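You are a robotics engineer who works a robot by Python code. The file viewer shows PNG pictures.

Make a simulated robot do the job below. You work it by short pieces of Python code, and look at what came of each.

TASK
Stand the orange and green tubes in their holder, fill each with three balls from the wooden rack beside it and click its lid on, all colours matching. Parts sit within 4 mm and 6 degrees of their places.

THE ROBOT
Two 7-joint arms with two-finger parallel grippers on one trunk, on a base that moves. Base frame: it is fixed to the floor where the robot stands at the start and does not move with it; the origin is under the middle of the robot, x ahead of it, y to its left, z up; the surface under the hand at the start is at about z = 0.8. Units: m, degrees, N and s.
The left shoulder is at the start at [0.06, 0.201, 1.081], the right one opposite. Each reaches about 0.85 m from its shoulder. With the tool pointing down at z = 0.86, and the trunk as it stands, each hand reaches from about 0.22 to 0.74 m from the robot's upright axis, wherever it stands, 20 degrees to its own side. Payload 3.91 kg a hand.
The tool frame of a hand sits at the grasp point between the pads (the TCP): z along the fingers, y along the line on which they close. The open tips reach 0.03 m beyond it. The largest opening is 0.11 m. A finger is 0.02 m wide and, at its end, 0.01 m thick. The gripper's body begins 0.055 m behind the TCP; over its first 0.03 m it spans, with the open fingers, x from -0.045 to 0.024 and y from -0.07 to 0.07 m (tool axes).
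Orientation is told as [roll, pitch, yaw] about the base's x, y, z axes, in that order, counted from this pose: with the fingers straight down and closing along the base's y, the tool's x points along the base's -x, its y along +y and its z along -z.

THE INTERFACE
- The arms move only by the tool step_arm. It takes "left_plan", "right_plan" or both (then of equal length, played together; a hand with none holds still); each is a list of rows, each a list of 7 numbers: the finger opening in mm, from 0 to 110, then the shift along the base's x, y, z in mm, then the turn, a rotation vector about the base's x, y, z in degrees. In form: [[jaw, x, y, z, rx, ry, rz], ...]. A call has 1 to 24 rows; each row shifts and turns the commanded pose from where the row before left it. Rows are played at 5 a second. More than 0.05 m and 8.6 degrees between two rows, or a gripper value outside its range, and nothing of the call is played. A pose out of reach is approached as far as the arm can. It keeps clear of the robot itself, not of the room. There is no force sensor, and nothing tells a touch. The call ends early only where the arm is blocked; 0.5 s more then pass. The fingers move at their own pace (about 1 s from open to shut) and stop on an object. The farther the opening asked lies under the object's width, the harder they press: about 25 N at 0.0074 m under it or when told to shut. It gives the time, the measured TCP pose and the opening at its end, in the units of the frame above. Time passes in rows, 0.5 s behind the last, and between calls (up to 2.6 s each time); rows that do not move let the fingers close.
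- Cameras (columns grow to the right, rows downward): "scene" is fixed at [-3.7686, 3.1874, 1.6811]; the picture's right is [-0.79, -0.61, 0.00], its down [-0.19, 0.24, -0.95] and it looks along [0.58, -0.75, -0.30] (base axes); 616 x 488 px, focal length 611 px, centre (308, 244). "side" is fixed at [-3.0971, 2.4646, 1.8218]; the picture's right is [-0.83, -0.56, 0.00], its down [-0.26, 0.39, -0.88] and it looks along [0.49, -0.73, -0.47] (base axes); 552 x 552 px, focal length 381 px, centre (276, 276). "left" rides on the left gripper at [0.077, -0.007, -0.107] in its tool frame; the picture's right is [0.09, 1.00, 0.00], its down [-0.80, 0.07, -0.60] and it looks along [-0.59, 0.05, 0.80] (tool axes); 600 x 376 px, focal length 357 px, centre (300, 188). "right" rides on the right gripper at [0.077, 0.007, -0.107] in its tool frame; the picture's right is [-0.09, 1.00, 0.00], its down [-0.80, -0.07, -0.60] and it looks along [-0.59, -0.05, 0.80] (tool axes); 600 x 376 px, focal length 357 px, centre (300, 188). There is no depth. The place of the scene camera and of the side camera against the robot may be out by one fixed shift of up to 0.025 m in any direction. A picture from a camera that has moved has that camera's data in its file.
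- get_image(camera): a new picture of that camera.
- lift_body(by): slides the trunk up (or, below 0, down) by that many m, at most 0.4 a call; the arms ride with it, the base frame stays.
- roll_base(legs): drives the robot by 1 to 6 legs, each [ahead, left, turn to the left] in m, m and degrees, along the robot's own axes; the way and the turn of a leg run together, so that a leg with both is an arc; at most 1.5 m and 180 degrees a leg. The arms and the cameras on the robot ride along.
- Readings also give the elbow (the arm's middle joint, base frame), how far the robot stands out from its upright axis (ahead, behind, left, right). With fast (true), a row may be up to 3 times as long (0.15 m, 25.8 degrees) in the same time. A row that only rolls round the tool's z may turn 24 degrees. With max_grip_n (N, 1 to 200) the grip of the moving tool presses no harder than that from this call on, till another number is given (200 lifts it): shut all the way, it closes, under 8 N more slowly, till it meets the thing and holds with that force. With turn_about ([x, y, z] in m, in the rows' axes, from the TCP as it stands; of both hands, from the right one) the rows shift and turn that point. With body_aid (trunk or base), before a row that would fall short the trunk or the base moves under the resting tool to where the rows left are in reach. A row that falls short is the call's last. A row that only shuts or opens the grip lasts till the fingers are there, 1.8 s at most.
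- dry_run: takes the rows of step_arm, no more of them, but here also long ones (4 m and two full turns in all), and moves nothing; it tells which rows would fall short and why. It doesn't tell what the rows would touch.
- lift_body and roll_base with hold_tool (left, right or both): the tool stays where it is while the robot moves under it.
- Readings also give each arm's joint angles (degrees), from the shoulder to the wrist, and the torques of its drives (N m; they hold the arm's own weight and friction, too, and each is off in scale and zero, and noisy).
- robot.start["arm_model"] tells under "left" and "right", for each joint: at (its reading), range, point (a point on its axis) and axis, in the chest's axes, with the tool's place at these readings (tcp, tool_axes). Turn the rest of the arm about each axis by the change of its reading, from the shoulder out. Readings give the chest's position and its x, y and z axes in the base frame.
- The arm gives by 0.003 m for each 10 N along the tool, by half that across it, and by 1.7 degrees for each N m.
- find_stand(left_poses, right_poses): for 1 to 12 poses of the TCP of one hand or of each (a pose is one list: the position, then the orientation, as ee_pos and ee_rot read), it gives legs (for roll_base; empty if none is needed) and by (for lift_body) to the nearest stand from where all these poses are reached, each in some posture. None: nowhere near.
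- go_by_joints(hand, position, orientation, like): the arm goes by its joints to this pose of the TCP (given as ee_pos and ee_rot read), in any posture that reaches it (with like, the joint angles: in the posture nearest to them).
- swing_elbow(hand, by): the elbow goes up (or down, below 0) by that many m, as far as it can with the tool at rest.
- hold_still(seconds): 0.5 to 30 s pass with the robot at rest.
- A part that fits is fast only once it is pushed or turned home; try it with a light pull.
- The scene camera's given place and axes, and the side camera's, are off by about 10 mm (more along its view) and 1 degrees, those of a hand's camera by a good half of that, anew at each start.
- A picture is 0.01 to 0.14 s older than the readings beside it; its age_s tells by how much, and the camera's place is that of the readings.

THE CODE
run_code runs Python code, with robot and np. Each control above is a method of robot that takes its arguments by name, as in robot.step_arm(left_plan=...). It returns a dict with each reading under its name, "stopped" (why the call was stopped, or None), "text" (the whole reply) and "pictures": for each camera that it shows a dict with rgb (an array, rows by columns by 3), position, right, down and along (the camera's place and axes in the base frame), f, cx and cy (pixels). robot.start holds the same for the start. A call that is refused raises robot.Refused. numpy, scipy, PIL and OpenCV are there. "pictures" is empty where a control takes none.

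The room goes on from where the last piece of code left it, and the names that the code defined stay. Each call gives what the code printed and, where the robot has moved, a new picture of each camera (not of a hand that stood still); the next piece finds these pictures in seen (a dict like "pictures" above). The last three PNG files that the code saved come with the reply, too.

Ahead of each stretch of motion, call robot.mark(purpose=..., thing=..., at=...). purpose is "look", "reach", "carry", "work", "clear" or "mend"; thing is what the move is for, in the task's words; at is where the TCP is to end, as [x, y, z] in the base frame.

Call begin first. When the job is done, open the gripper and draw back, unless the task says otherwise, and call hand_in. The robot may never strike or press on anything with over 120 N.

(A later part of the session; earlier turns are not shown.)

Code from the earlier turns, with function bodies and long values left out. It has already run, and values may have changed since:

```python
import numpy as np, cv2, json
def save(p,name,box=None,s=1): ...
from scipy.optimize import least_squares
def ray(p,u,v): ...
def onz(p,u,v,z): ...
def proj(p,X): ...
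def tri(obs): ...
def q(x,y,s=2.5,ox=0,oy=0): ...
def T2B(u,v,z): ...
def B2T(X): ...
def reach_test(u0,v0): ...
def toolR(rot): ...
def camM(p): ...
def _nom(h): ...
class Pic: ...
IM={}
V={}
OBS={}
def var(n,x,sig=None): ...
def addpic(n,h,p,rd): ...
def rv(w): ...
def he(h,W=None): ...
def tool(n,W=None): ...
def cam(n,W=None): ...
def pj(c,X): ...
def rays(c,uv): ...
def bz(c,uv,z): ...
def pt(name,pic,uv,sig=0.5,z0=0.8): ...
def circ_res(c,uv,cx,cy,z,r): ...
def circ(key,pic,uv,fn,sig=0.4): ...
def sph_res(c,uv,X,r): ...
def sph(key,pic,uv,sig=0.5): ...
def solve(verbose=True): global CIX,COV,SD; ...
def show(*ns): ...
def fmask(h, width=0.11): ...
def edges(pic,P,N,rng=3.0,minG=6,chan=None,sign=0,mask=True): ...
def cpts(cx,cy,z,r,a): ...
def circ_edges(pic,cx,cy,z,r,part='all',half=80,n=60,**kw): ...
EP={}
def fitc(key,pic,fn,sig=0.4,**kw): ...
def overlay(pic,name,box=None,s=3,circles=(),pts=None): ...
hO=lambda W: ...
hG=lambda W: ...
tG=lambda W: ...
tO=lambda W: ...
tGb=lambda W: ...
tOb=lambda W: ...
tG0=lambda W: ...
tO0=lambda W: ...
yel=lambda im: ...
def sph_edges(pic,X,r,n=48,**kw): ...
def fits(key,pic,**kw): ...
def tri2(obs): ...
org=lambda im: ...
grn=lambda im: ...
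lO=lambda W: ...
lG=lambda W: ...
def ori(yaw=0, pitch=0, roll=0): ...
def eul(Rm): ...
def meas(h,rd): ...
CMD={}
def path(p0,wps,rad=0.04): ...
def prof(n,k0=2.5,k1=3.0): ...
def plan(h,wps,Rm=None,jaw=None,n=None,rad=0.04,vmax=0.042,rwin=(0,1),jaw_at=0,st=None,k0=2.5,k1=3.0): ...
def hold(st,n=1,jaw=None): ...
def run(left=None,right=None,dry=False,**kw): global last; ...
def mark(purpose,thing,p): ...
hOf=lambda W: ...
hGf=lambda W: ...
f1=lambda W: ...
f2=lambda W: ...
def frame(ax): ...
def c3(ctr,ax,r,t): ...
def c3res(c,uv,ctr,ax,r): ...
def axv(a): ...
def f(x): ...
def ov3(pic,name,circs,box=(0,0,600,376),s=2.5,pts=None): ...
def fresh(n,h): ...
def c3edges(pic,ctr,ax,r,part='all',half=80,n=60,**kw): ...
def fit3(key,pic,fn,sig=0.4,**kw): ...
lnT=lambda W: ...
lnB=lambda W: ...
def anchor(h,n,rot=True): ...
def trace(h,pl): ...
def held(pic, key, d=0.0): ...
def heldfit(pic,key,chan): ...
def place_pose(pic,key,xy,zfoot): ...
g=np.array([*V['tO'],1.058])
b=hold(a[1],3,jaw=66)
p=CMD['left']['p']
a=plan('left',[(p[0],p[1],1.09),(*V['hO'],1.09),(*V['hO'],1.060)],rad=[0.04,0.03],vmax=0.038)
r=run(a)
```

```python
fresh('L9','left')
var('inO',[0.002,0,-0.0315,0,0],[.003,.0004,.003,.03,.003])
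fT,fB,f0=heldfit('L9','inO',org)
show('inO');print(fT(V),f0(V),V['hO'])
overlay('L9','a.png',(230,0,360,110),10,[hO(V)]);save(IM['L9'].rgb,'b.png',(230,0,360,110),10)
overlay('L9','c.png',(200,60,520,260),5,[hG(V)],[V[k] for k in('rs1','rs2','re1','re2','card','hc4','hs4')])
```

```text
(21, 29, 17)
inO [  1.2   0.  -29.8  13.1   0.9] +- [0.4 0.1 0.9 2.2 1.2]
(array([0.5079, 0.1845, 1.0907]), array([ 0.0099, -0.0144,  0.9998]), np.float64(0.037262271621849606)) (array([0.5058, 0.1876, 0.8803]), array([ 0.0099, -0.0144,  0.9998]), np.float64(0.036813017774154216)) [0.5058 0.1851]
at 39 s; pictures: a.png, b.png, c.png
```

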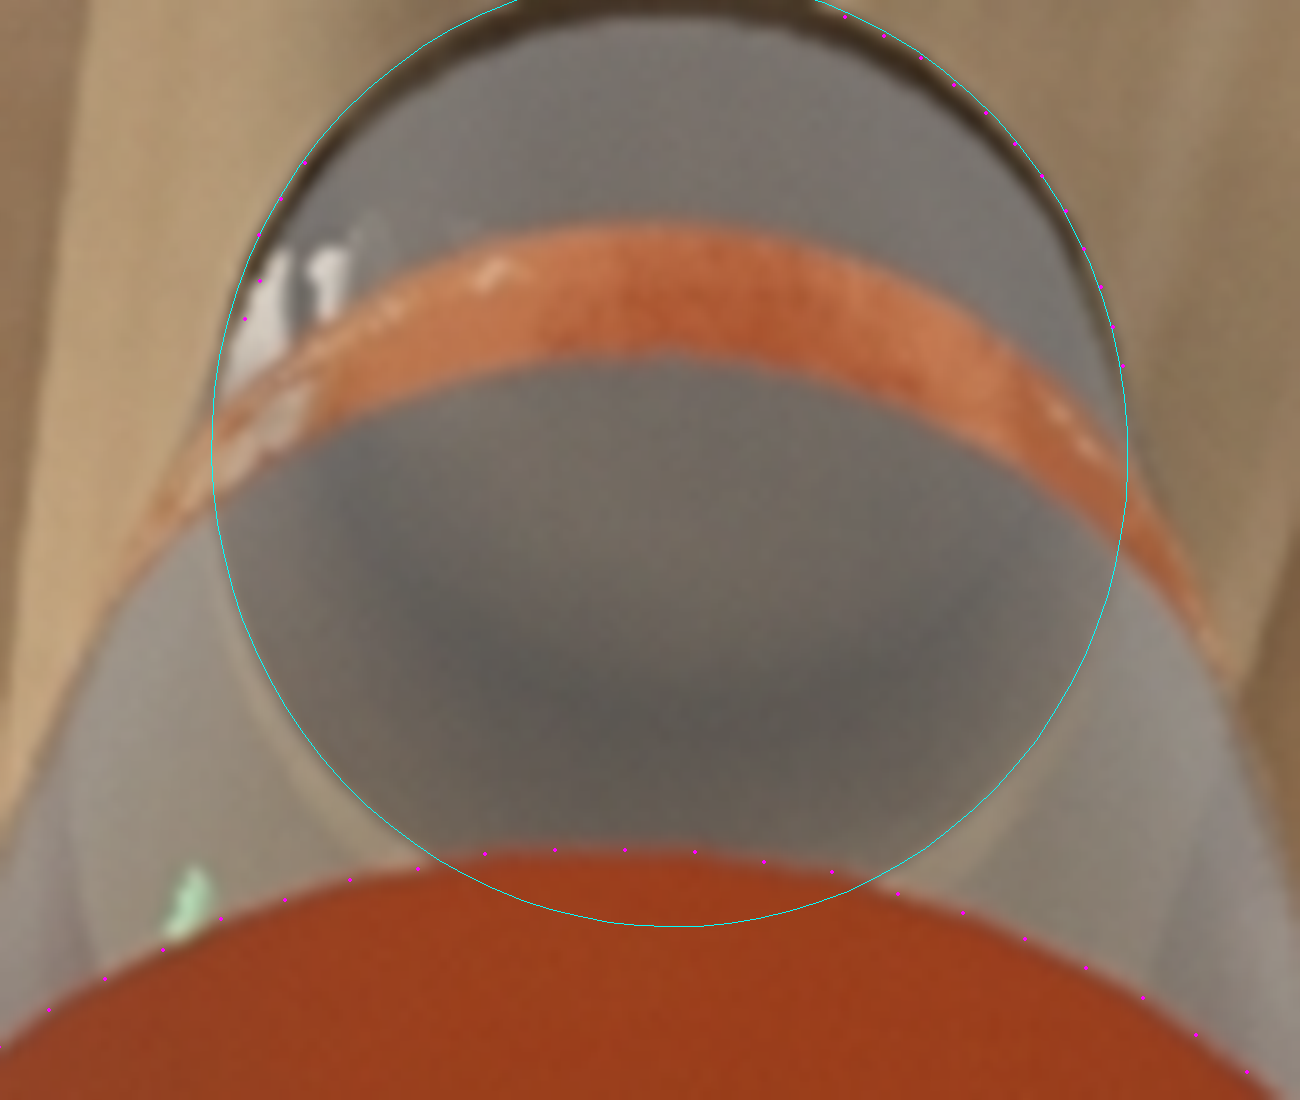

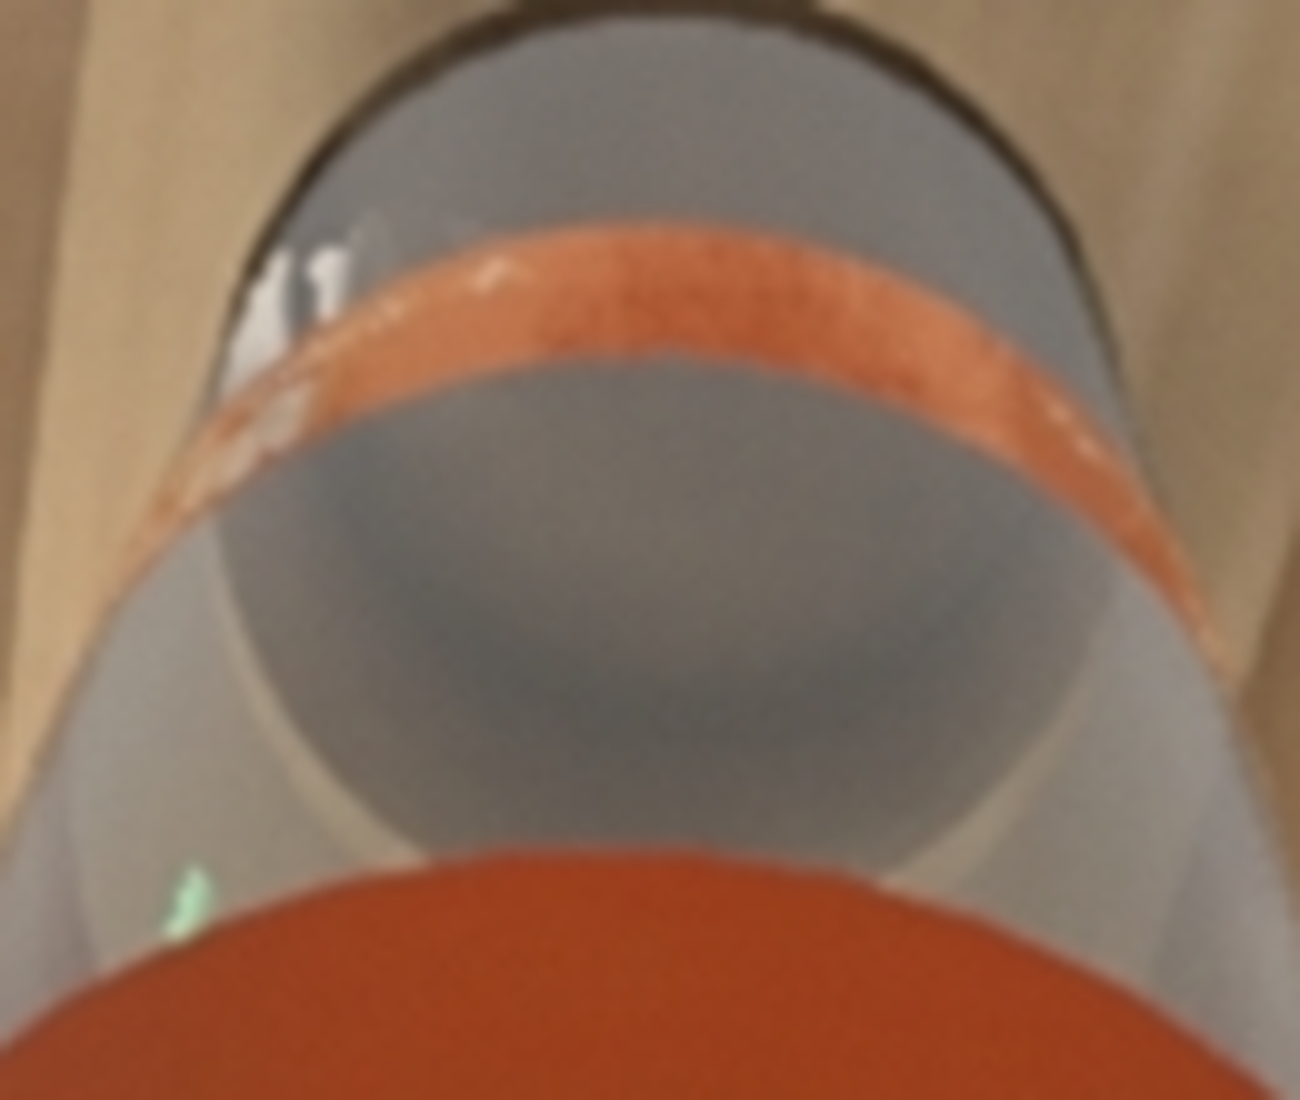

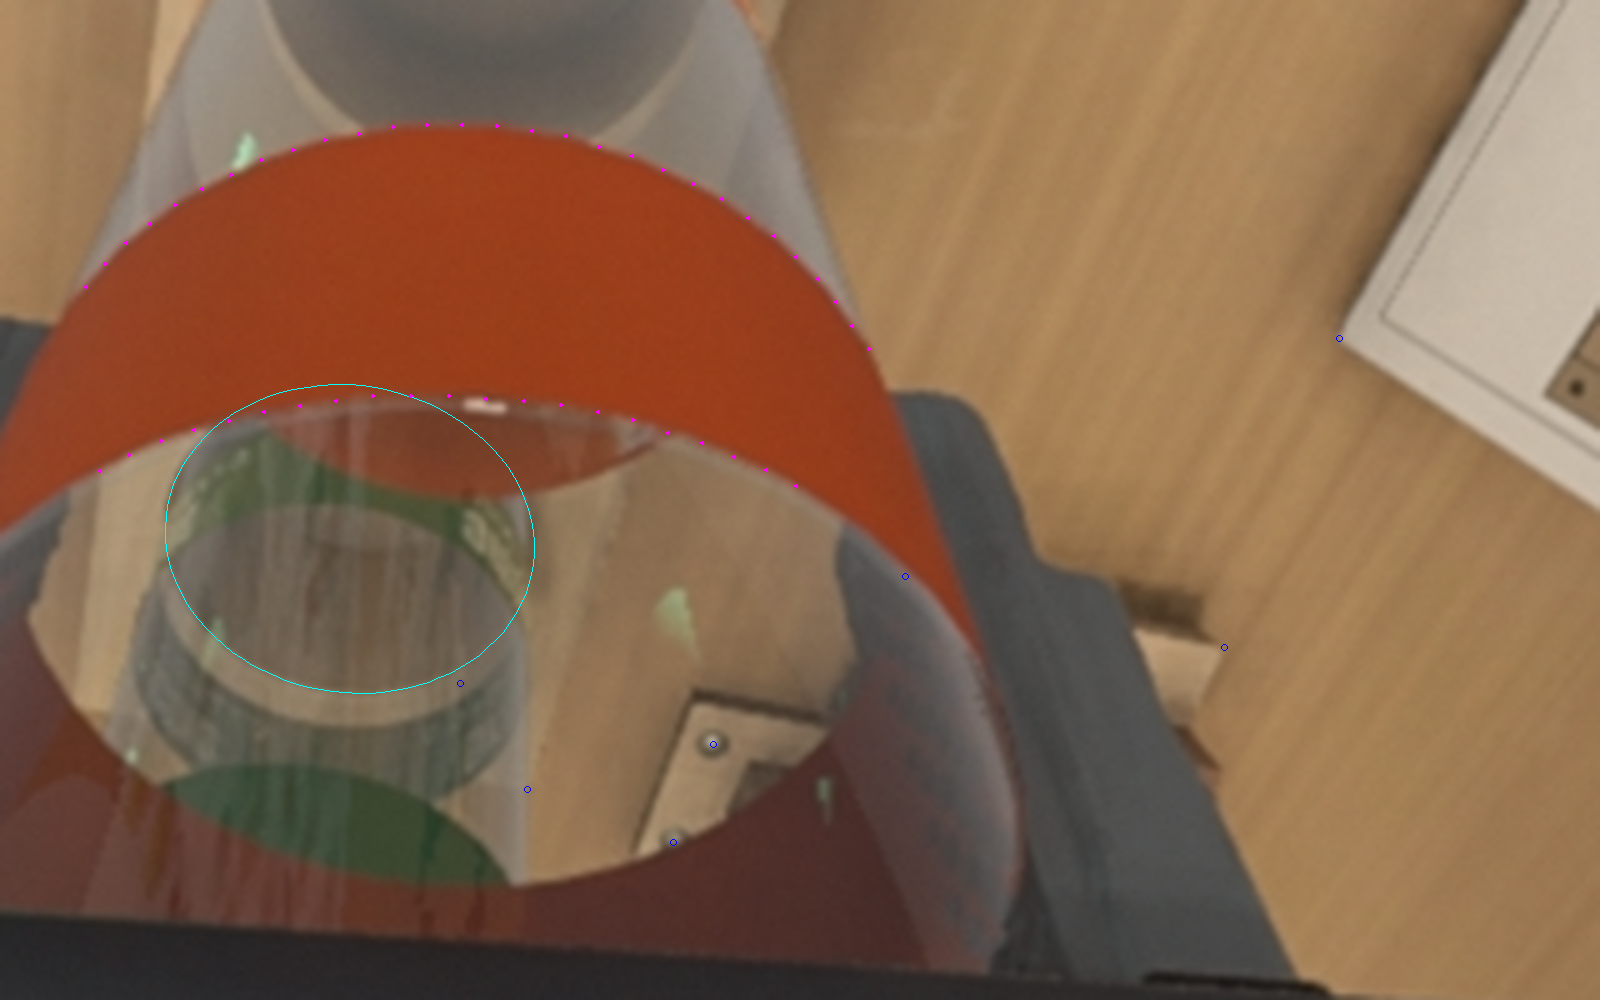

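```python
e0=np.array([q(*a_,10,230,0) for a_ in[(660,16),(540,36),(420,95),(330,172),(780,27),(900,78),(1000,160),(1060,240)]]);EP[('inO0','L9')]=e0
OBS[('inO0','L9')]=lambda W:c3res(cam('L9',W),e0,*f0(W))/0.4
for n,a_ in dict(rs2=(712,744),re2=(1225,648),card=(1338,340)).items(): pt(n,'L9',q(*a_,5,200,60),0.6)
gray=lambda im:im.sum(-1)/3
for g_ in(2,1.5):
    print(fitc('hO','L9',hO,part=list(np.r_[np.linspace(-175,-135,10),np.linspace(-30,5,10),np.linspace(35,70,8),np.linspace(125,160,8)]),rng=g_,minG=2,chan=gray,sign=1));solve()
show('inO','hO','dL9');print(fT(V),f0(V),V['hO'])
overlay('L9','a.png',(230,0,360,110),10,[hO(V)])
anchor('left','L9')
p1,Rn=place_pose('L9','inO',V['hO'],0.875);p2,_=place_pose('L9','inO',V['hO'],0.859)
print(CMD['left']['p'],eul(CMD['left']['R']),p1,p2,eul(Rn))
```

```text
32
large residuals [(('b2', 'R0'), 1.5), (('hGf', 'R1'), 1.7)]
32
large residuals [(('b2', 'R0'), 1.5), (('hGf', 'R1'), 1.7)]
inO [  2.4  -0.  -32.5  -1.2   1.5] +- [0.4 0.1 0.9 1.9 1.2]
hO [505.8 185.1] +- [0.3 0.3]
dL9 [-0.   0.1 -0.1  0.1 -0.1  0.1] +- [0.4 0.4 0.5 1.6 1.5 1.4]
(array([0.5077, 0.1858, 1.0933]), array([ 0.0071, -0.0004,  1.    ]), np.float64(0.03724975009934401)) (array([0.5062, 0.1859, 0.8832]), array([ 0.0071, -0.0004,  1.    ]), np.float64(0.03683876944748976)) [0.5058 0.1851]
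[0.5078 0.1835 1.0608] [ -0.483    0.1523 -81.598 ] [0.5061 0.1828 1.0526] [0.5061 0.1828 1.0366] [ -0.0848   0.0712 -81.5972]
at 39 s; pictures: a.png
```

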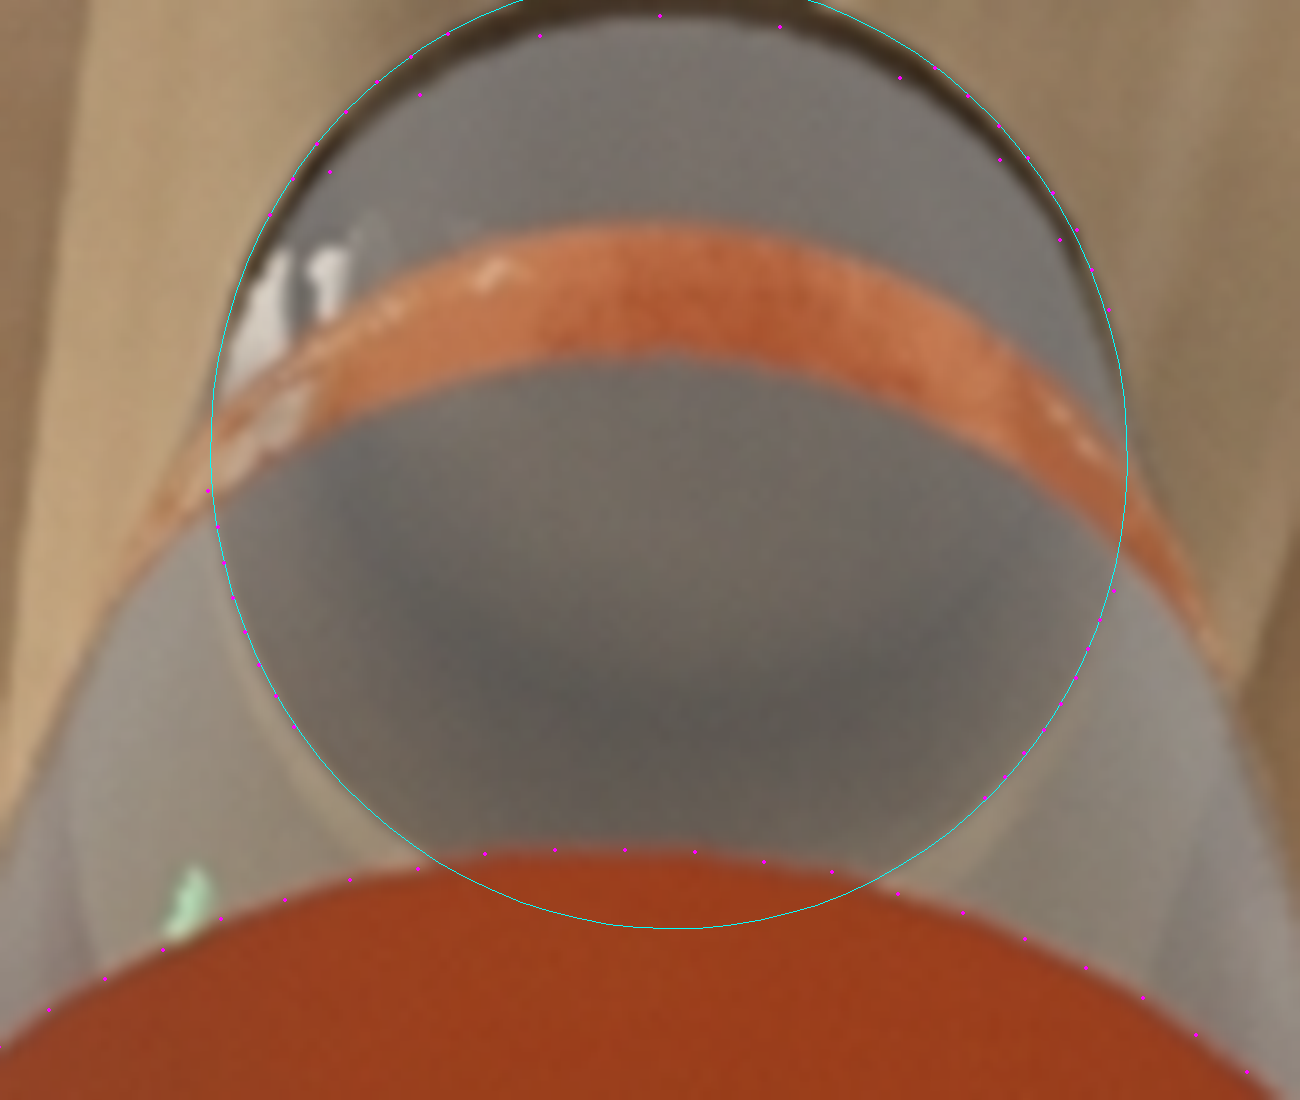

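```python
a=plan('left',[p1,p2],Rn,n=4,rad=0.004,k0=1.5,k1=1.5,rwin=(0,0.35))
r=run(a)
ez=meas('left',r)[0][2]-CMD['left']['p'][2]
pn=robot.get_image(camera='left')['pictures']['left']
dif=np.abs(pn['rgb'][80:150,240:350].astype(float)-IM['L9'].rgb[80:150,240:350]).mean();print(ez,dif)
if ez<0.002 and dif<7:
    p=CMD['left']['p']
    r=run(plan('left',[p+[0,0,(V['zf'][0]-0.003)-0.859]],vmax=0.015,k0=1.5,k1=3))
```

```text
left 4 rows; cmd [ 506.1  182.8 1036.6] err [-0.8  1.1 -0.4] rot [  0.    0.2 -81.5] grip 0.073 q [-2.7, 15.2, 11.4, 110.6, -25.8, 62.0, -54.1] tau [-3.08, -9.37, 2.57, -5.13, 0.06, -0.04, 0.07]
t 40.5 stopped None chest [0.1019, 0.0464, 1.0808]
-0.0003793578819448751 3.641948051948052
left 5 rows; cmd [506.1 182.8 986.2] err [-1.   0.1  2.1] rot [  0.    0.2 -81.5] grip 0.073 q [-1.8, 20.2, 9.6, 114.5, -29.4, 53.3, -51.5] tau [-3.43, -7.89, 1.84, -3.67, -0.08, -0.16, 0.09]
t 41.6 stopped None chest [0.1018, 0.0462, 1.0812]
at 42 s; pictures: scene, left, side
```

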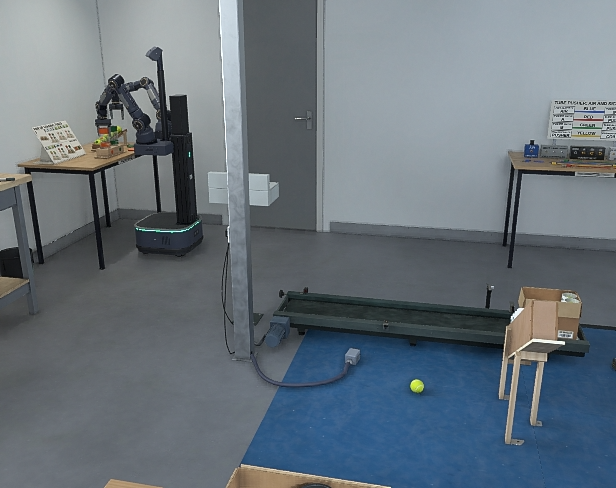

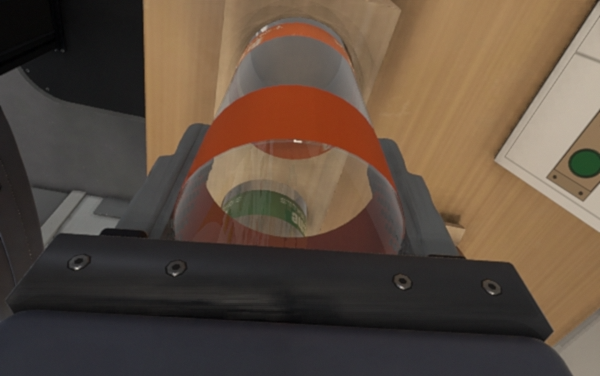

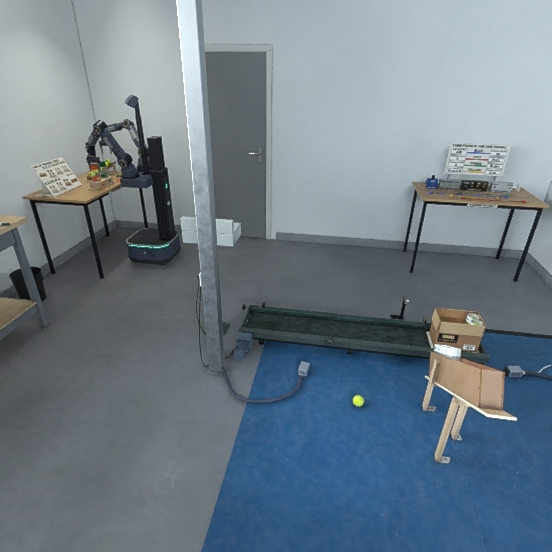

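```python
p=CMD['left']['p']
Rp=ori(-60,-48);park=np.array([0.372,0.355,1.125])
Rc,tc=he('left');cp=(Rp@Rc,park+Rp@tc);print(Rp[:,2],cp[1])
print(pj(cp,[[*V['hO'],1.021],[*V['hG'],1.021],[*V['hO'],1.06],[*V['hG'],1.06],[*V['hO'],0.87],[*V['hG'],0.87]]))
a0=hold(CMD['left'],1,jaw=104)
a=plan('left',[(p[0],p[1],1.115),park],Rp,rad=0.05,rwin=(0.27,1),st=a0[1])
run(a,dry=True)
for p_,R_ in trace('left',a): print(np.round(p_,3),np.round(eul(R_)))
```

```text
[ 0.3716 -0.6436 -0.6691] [0.2979 0.4769 1.139 ]
[[321.9376 109.0104]
 [266.1443 130.5984]
 [319.5453 146.1563]
 [263.8336 159.657 ]
 [330.7542 -27.8862]
 [274.7523  22.3474]]
11 rows: every row is in reach
[0.506 0.183 0.997] [ -0.   0. -82.]
[0.506 0.183 1.027] [ -0.   0. -82.]
[0.506 0.183 1.063] [ -0.   0. -82.]
[0.501 0.19  1.098] [  1.  -5. -80.]
[0.482 0.214 1.116] [  2. -12. -77.]
[0.46  0.242 1.118] [  2. -19. -74.]
[0.438 0.271 1.12 ] [  3. -27. -71.]
[0.415 0.3   1.122] [  2. -34. -67.]
[0.394 0.327 1.123] [  1. -41. -64.]
[0.378 0.348 1.125] [  0. -46. -61.]
[0.372 0.355 1.125] [  0. -48. -60.]
at 42 s; pictures: scene, side
```

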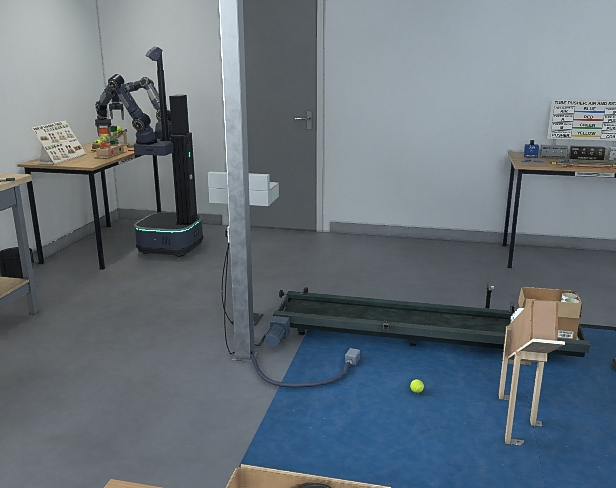

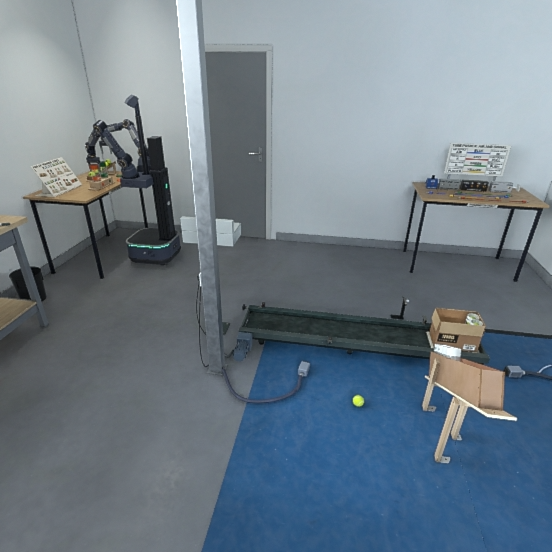

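```python
mark('clear','orange tube',park)
r=run(a0);assert r['left_grip_width']>0.095
r=run(a)
fresh('L10','left')
overlay('L10','a.png',(200,0,400,200),6,[(*V['hO'],V['zf'][0]+V['tube'][0]-V['zt'][0],0.0373),(*V['hG'],V['zf'][0]+V['tube'][0]-V['zt'][0],0.0373)])
# rack rails: top edges seen in R2 and R1
save(IM['R2'].rgb,'b.png',(190,0,400,270),5)
```

```text
left 1 rows; cmd [506.1 182.8 986.2] err [-2.2  0.3 -0.5] rot [ -0.1   0.2 -81.8] grip 0.1045 q [-1.8, 20.4, 9.5, 114.6, -29.5, 53.0, -51.5] tau [-3.39, -10.14, 2.33, -4.9, -0.02, 0.06, 0.05]
t 42.4 stopped None chest [0.1018, 0.0462, 1.081]
left 11 rows; cmd [ 372.  355. 1125.] err [-2.1  0.5 -1.3] rot [  0.7 -47.9 -60.4] grip 0.1045 q [19.3, -14.0, -32.4, 113.2, 24.7, 82.6, -119.4] tau [-0.28, -3.75, 2.21, -5.46, 0.69, 0.27, 0.1]
t 45.2 stopped None chest [0.1015, 0.0456, 1.0807]
at 45 s; pictures: scene, left, side, a.png, b.png
```

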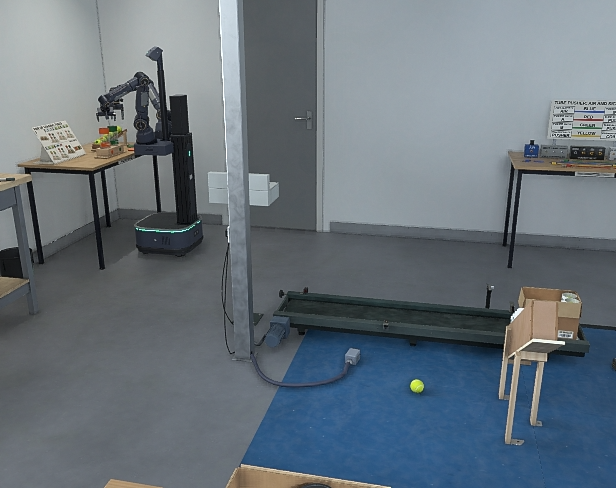

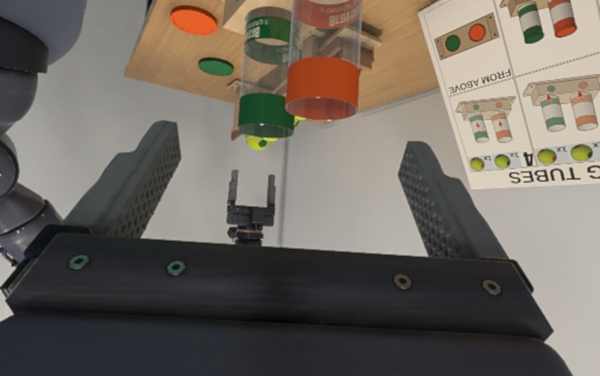

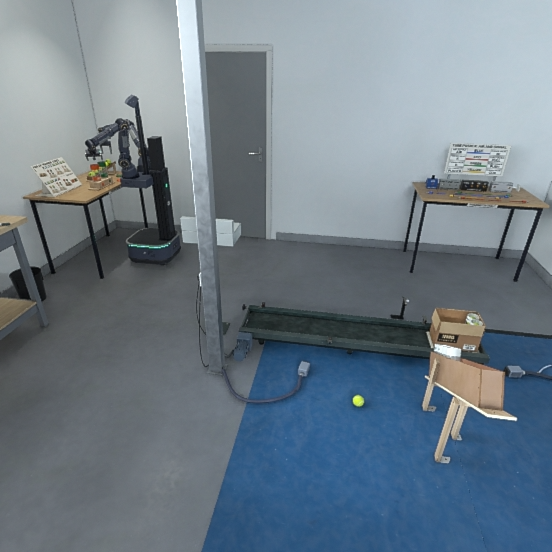

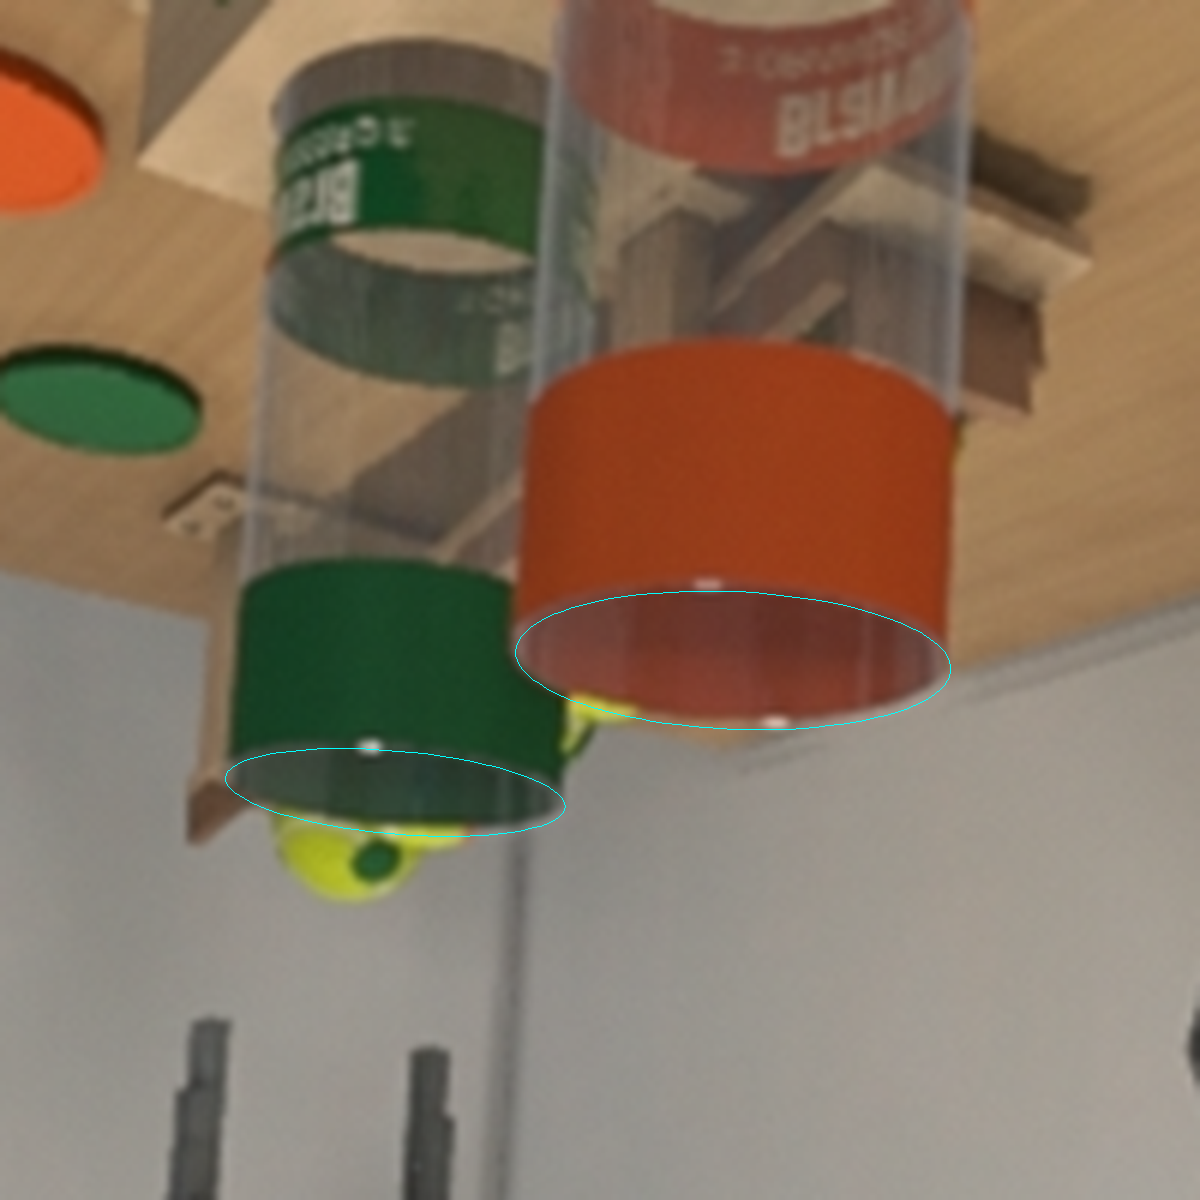

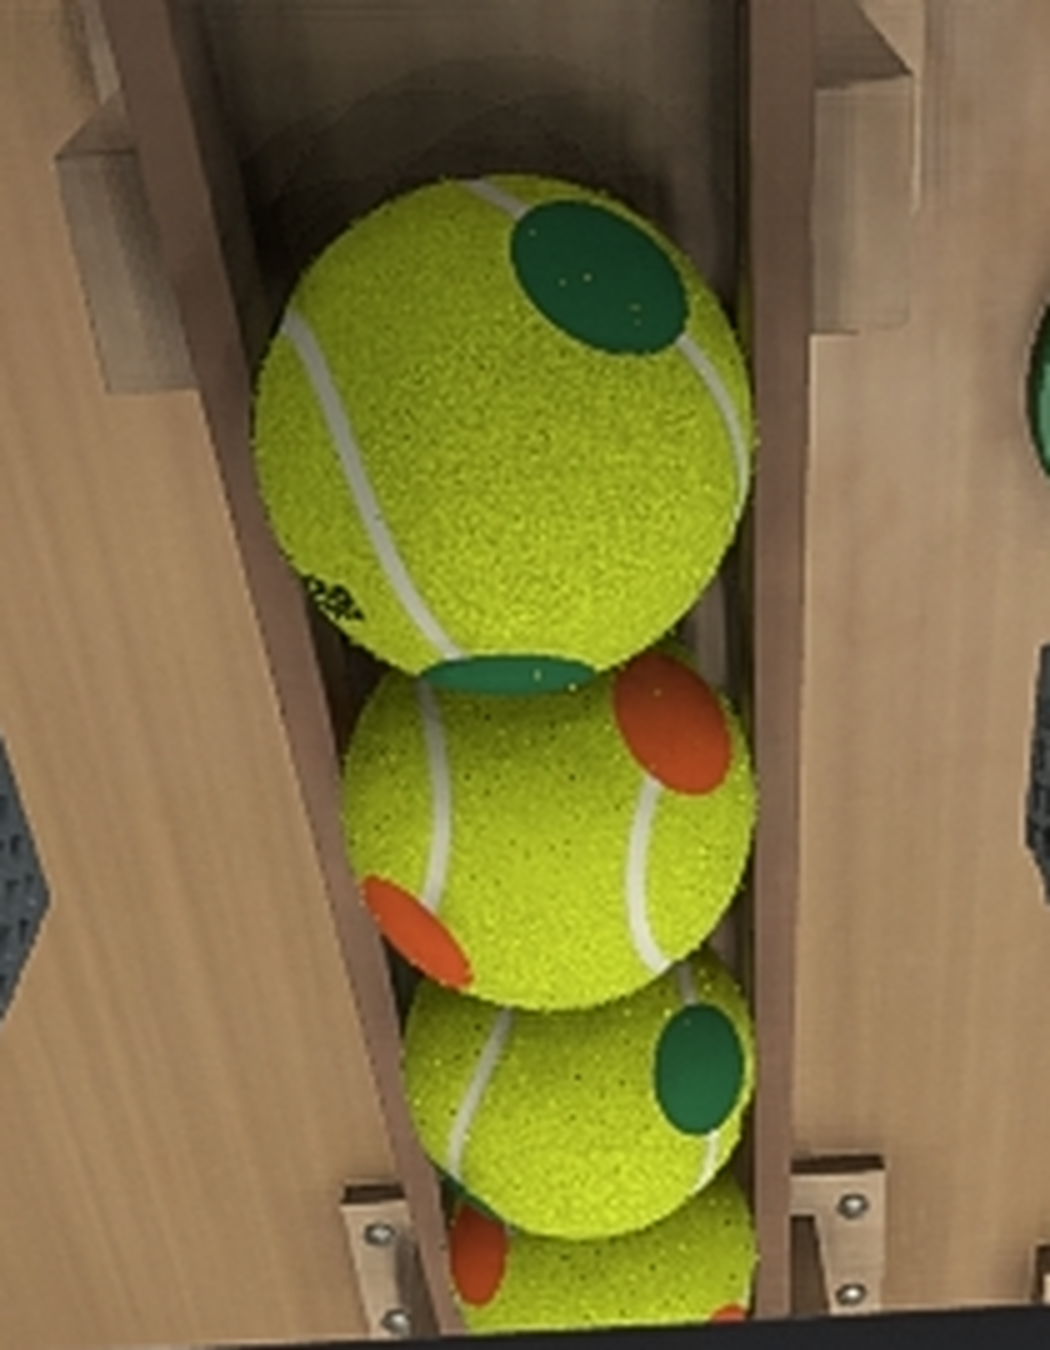

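```python
def line_fit(obs):
    def f(x):
        out=[]
        for pic,uv in obs:
            c=cam(pic);A=pj(c,[x[0],-0.02,x[1]]);B=pj(c,[x[2],-0.30,x[3]]);t=(B-A)/np.linalg.norm(B-A);e=np.array(uv)-A;out+=list(e[:,0]*t[1]-e[:,1]*t[0])
        return out
    s=least_squares(f,[0.64,0.86,0.64,0.91]);return s.x,np.round(s.fun,1)
print(line_fit([('R2',[q(*a_,5,190,0) for a_ in[(812,0),(808,400),(800,800),(790,1300)]]),('R1',[q(*a_,5) for a_ in[(0,722),(1355,515)]]),('L4',[q(*a_) for a_ in[(0,448),(590,427)]])]))
print(line_fit([('R2',[q(*a_,5,190,0) for a_ in[(752,0),(752,300),(757,1250)]]),('R1',[q(*a_,5) for a_ in[(0,752),(1360,545)]]),('L4',[q(*a_) for a_ in[(0,466),(590,446)]])]))
print('post hi',tri2([('R2',q(912,74,5,190,0)),('R0',q(135,1010,4,180,0))]),tri2([('R2',q(905,322,5,190,0)),('R0',q(212,980,4,180,0))]))
print('post lo',tri2([('R1',q(1000,495,5)),('L4',q(443,392))]),tri2([('R1',q(1135,540,5)),('L4',q(522,424))]))
print('stop',tri2([('R1',q(1372,575,5)),('L7',q(1012,400,3.5,150,0))]),tri2([('R1',q(1402,803,5)),('L7',q(1237,452,3.5,150,0))]))
for k,pc in(('b1','L7'),('b2','L4'),('b3','L4'),('b4','L4'),('b5','R2'),('b4','R2')): print(fits(k,pc,rng=2.5),end=' ')
var('sG',V['hG'],.002);var('sO',V['hO'],.002);var('zs',[1.021]);var('sd',[0.0])
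sG=lambda W:(*W['sG'],W['zs'][0],W['tube'][1]);sO=lambda W:(*W['sO'],W['zs'][0],W['tube'][1])
sGb=lambda W:(*W['sG'],W['zs'][0]-W['tube'][0]+W['zb'][0],W['tube'][1]);sOb=lambda W:(*W['sO'],W['zs'][0]-W['tube'][0]+W['zb'][0],W['tube'][1])
del V['sd']
for g_ in(3,2):
    print(fitc('sO','L10',sO,rng=g_),fitc('sOb','L10',sOb,part='near',half=80,chan=org,sign=-1,rng=g_),fitc('sG','L10',sG,rng=g_),fitc('sGb','L10',sGb,part='near',half=50,chan=grn,sign=-1,rng=g_),
      fitc('lO','L10',lO,part='far',half=85,chan=org,sign=-1,rng=g_),fitc('lG','L10',lG,part='far',half=85,chan=grn,sign=-1,rng=g_),fitc('hG','L10',hG,part='near',half=40,rng=g_));solve()
show('rb','brow',*['b%d'%i for i in range(1,7)],'sG','sO','zs','hG','hO','lid','lO','lG','zt','heright')
```

```text
(array([0.6387, 0.8593, 0.6397, 0.9138]), array([ 0.4, -0.3, -0.2, -0.1,  0.2,  0.8, -0.1, -0.5]))
(array([0.6466, 0.8612, 0.6471, 0.9142]), array([-0.1,  0.1, -0.1, -0.1,  0.1,  0.1, -0.1]))
post hi [ 0.6263 -0.3617  0.9144] [ 0.6269 -0.3298  0.9138]
post lo [ 0.6248 -0.0516  0.8558] [ 0.6405 -0.0217  0.8518]
stop [0.6473 0.0384 0.8674] [0.7125 0.0383 0.868 ]
20 1 0 2 16 18 58 30 59 27 30 30 30
large residuals [(('b2', 'R0'), 1.7), (('hGf', 'R1'), 1.7)]
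57 30 58 26 30 30 30
large residuals [(('b2', 'R0'), 1.7), (('hGf', 'R1'), 1.7)]
rb [32.3] +- [0.1]
brow [680.4  -1.8 869.6   0.1 -64.7  12.5] +- [1.  0.6 1.1 0.3 0.2 0.3]
b1 [680.2  -1.9 869.7] +- [0.7 0.5 1.1]
b2 [680.7 -66.  882.2] +- [0.6 0.5 1. ]
b3 [ 680.9 -131.4  894.5] +- [0.6 0.5 0.9]
b4 [ 680.6 -196.3  906.7] +- [0.5 0.5 0.8]
b5 [ 680.7 -260.7  919.3] +- [0.5 0.6 0.8]
b6 [ 680.9 -325.2  932.2] +- [0.5 0.7 1. ]
sG [506.7  60.7] +- [0.7 1.1]
sO [504.6 185.9] +- [0.7 0.8]
zs [1020.6] +- [0.7]
hG [506.1  61. ] +- [0.3 0.3]
hO [505.7 185.1] +- [0.3 0.3]
lid [808.5  38.9] +- [0.8 0.2]
lO [ 447.1 -123.3] +- [0.4 0.4]
lG [ 542.9 -279. ] +- [0.5 0.6]
zt [798.8] +- [1.2]
heright [ 5.4  3.4 -1.7  6.1  3.2 -2.1] +- [0.5 0.3 0.7 1.5 1.8 1.4]
at 45 s; pictures: none, as the robot has not moved
```

```python
anchor('right','R2');print(CMD['right']['p'],eul(CMD['right']['R']))
GZ=0.0225
g=V['b6']+[0,0,GZ]
a=plan('right',[(g[0],g[1],1.0),g],ori(90),vmax=0.028,rad=0.02);b=hold(a[1],2,jaw=58)
mark('reach','green ball',g)
r=run(right=(a[0]+b[0],b[1]))
```

```text
[ 0.6773 -0.3284  1.0515] [ 0.2286 -0.0951 89.9946]
right 8 rows; cmd [ 680.9 -325.2  954.7] err [ 1.4  1.  -1.4] rot [-0.2 -0.3 90. ] grip 0.0645 q [11.9, 43.6, 3.0, 70.6, -24.1, 64.1, -89.4] tau [-5.99, -15.91, 1.34, -6.45, 0.03, 0.13, 0.05]
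t 47.9 stopped None chest [0.1016, 0.0456, 1.0807]
at 48 s; pictures: scene, right, side
```

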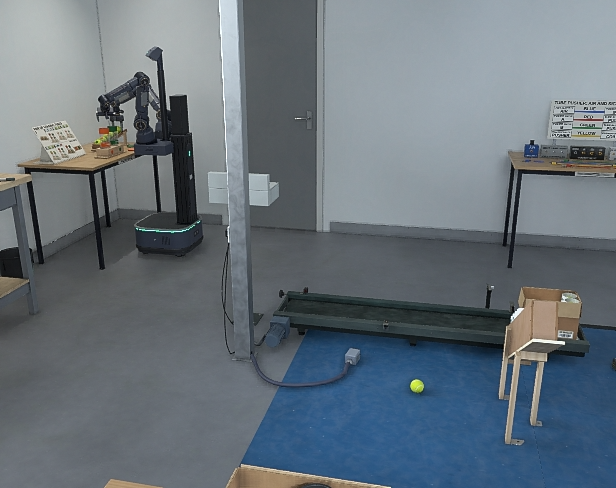

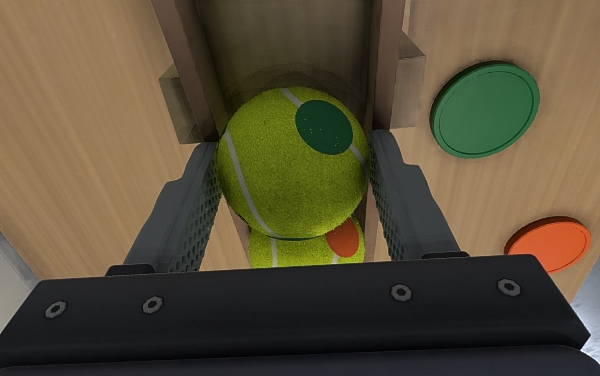

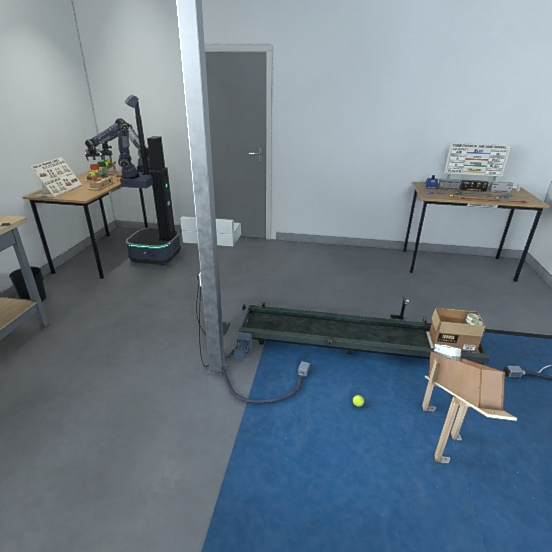

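```python
fresh('R3','right')
for g_ in(3,2):
    print(fitc('lG','R3',lG,part='far',half=88,chan=grn,sign=-1,rng=g_),fitc('lO','R3',lO,part='far',half=88,chan=org,sign=-1,rng=g_));solve()
def ball_in_hand(pic):
    Rm,t=tool(pic);X=t+Rm@np.array([0,0,0.0215])
    yel2=lambda im:yel(im)*2.0
    for g_ in(7,3):
        c=cam(pic);e=X-c[1];D=np.linalg.norm(e);e=e/D;r_=V['rb'][0]
        a=np.cross(e,[1,0.1,0]);a/=np.linalg.norm(a);b=np.cross(e,a);tt=np.linspace(0,2*np.pi,72,endpoint=False)
        rr=r_*np.sqrt(1-(r_/D)**2);ctr=X-e*r_*r_/D
        f=lambda t_:pj(c,ctr+rr*(np.cos(t_)[:,None]*a+np.sin(t_)[:,None]*b))
        P=f(tt);T=f(tt+.01)-P;T/=np.linalg.norm(T,axis=1,keepdims=True);N=np.c_[T[:,1],-T[:,0]];N*=np.sign(np.sum(N*(P-pj(c,X)),1))[:,None]
        E=edges(pic,P,N,chan=yel2,sign=-1,minG=14,rng=g_,mask=False)
        X=least_squares(lambda x:sph_res(c,E,x,0.0328),X,loss='soft_l1',f_scale=0.7).x
    EP[('ball',pic)]=E
    return Rm.T@(X-t),X,len(E)
print(ball_in_hand('R3'),tool('R3')[1],eul(tool('R3')[0]));show('lG','lO','lid','dR3')
overlay('R3','a.png',(200,40,600,290),4,[lG(V),lO(V)])
def clearance(h,pl,off=0.0215,rb=0.033):
    m=1;pp=[CMD[h]['p']]+[p_ for p_,_ in trace(h,pl)];out=[]
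    for A,B in zip(pp[:-1],pp[1:]):
        for t in np.linspace(0,1,6):
            X=A+(B-A)*t-[0,0,off]
            for k in('sG','sO'):
                d=np.hypot(np.linalg.norm(X[:2]-V[k])-0.0365,max(0,X[2]-V['zs'][0]))-rb-0.001;out.append((round(d*1000,1),k,np.round(X,3)))
    return out
def carry_ball(k):
    p=CMD['right']['p']
    return plan('right',[(p[0],p[1],p[2]+0.09),(*V[k],1.135),(*V[k],1.0555)],rad=[0.06,0.06],vmax=0.046,k1=3.5)
anchor('right','R3',rot=False)
a=carry_ball('sG');print(len(a[0]));print([c_[0] for c_ in clearance('right',a) if c_[1]=='sG'][-36:]);run(right=a,dry=True)
```

```text
30 9
large residuals [(('b2', 'R0'), 1.7), (('hGf', 'R1'), 1.7)]
30 9
large residuals [(('b2', 'R0'), 1.7), (('hGf', 'R1'), 1.7)]
(array([-0.0013, -0.    ,  0.0241]), array([ 0.6822, -0.3235,  0.9291]), 62) [ 0.6822 -0.3249  0.9532] [-0.1663 -0.1948 90.0541]
lG [ 543.2 -278.9] +- [0.4 0.4]
lO [ 447.2 -123.3] +- [0.4 0.4]
lid [808.4  38.9] +- [0.8 0.2]
dR3 [-0.4 -0.2  0.1 -0.7  0.4 -0. ] +- [0.5 0.5 0.5 1.6 1.6 1.3]
15
[np.float64(95.4), np.float64(88.9), np.float64(82.7), np.float64(76.7), np.float64(71.2), np.float64(66.1), np.float64(66.1), np.float64(61.6), np.float64(57.6), np.float64(54.3), np.float64(51.8), np.float64(50.1), np.float64(50.1), np.float64(47.7), np.float64(46.1), np.float64(45.5), np.float64(45.7), np.float64(46.9), np.float64(46.9), np.float64(41.9), np.float64(37.3), np.float64(33.2), np.float64(29.8), np.float64(27.1), np.float64(27.1), np.float64(22.9), np.float64(19.0), np.float64(15.4), np.float64(12.1), np.float64(9.2), np.float64(9.2), np.float64(8.2), np.float64(7.3), np.float64(6.4), np.float64(5.6), np.float64(4.9)]
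15 rows: every row is in reach
at 48 s; pictures: scene, side, a.png
```

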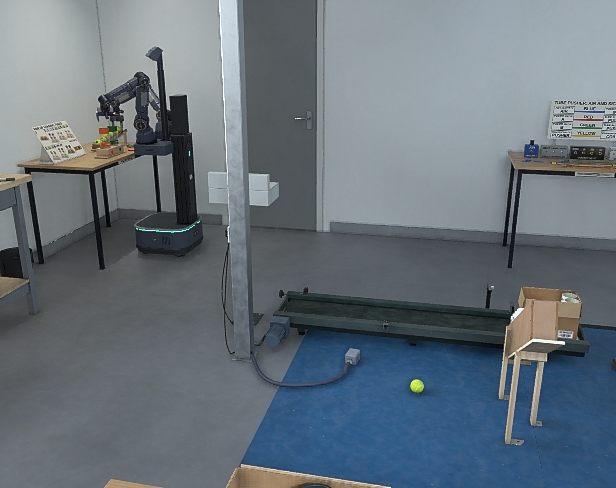

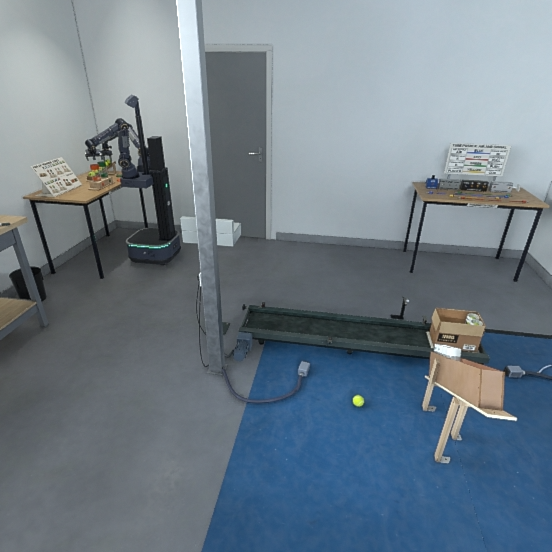

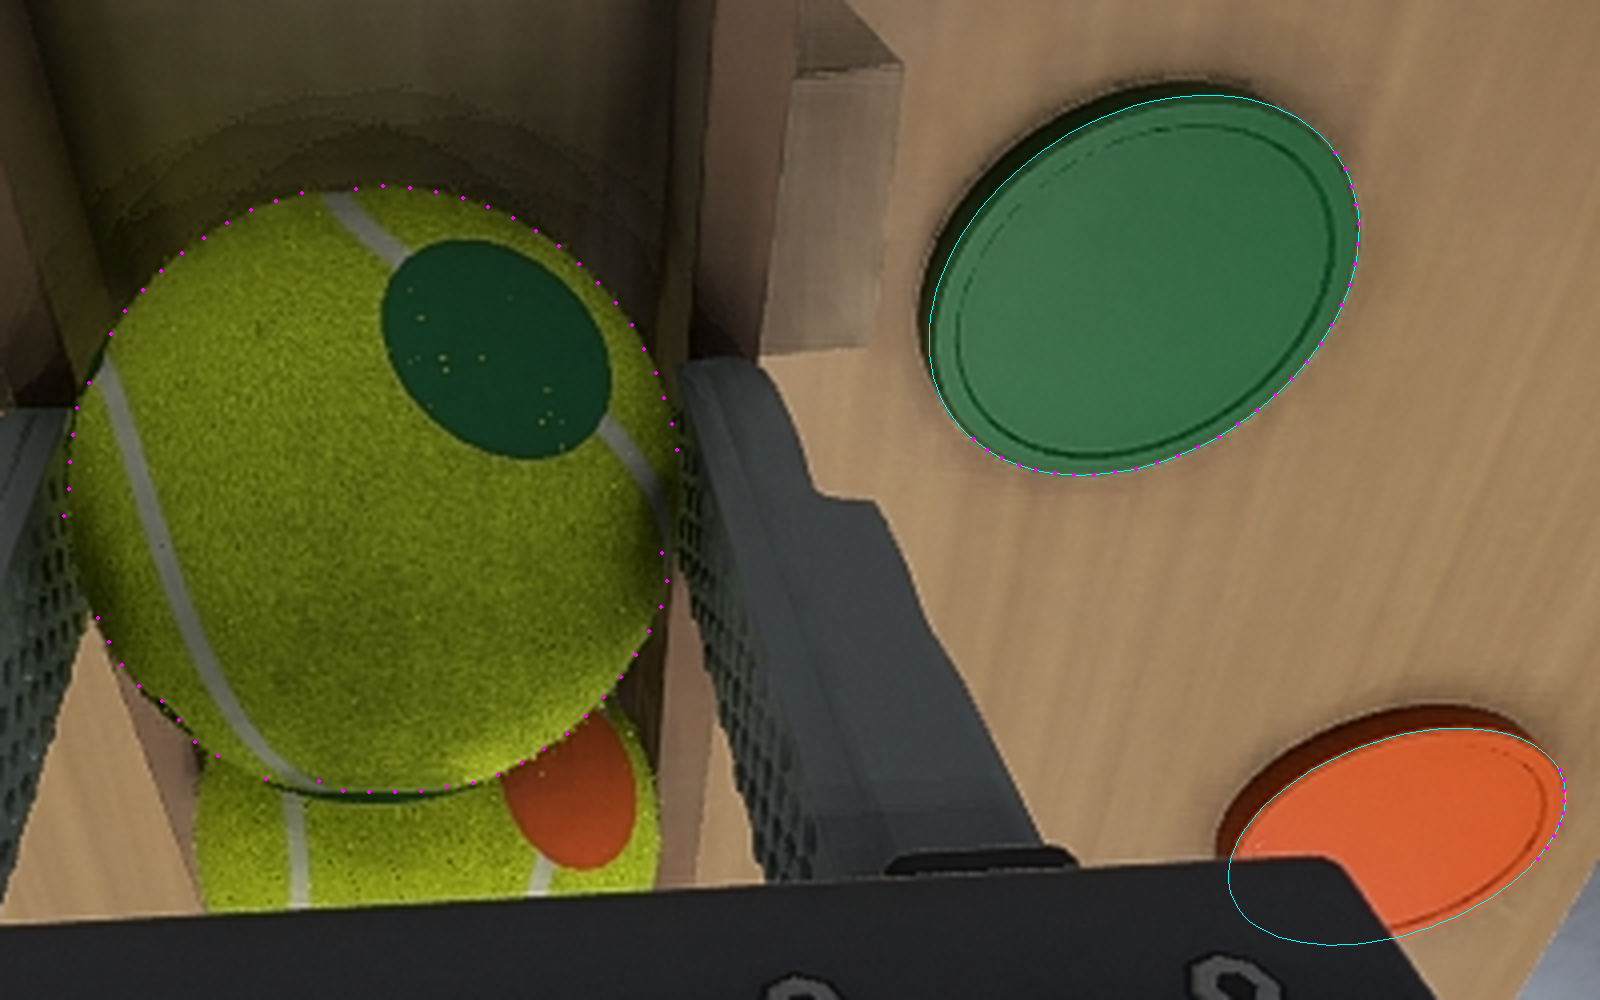

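```python
mark('carry','green ball',a[1]['p'])
r=run(right=a)
pl_=robot.get_image(camera='left')['pictures']['left'];save(np.rot90(pl_['rgb'][0:230,190:410],2).copy(),'a.png',None,4)
```

```text
right 15 rows; cmd [ 506.8   60.7 1055.5] err [0.3 0.  0.9] rot [-0.1 -0.1 90. ] grip 0.0645 q [-33.6, 37.9, 13.0, 89.8, -23.7, 69.4, -33.3] tau [-4.4, -11.97, 1.59, -6.21, 0.04, 0.12, 0.13]
t 51.9 stopped None chest [0.1016, 0.0477, 1.0798]
at 52 s; pictures: scene, right, side, a.png
```

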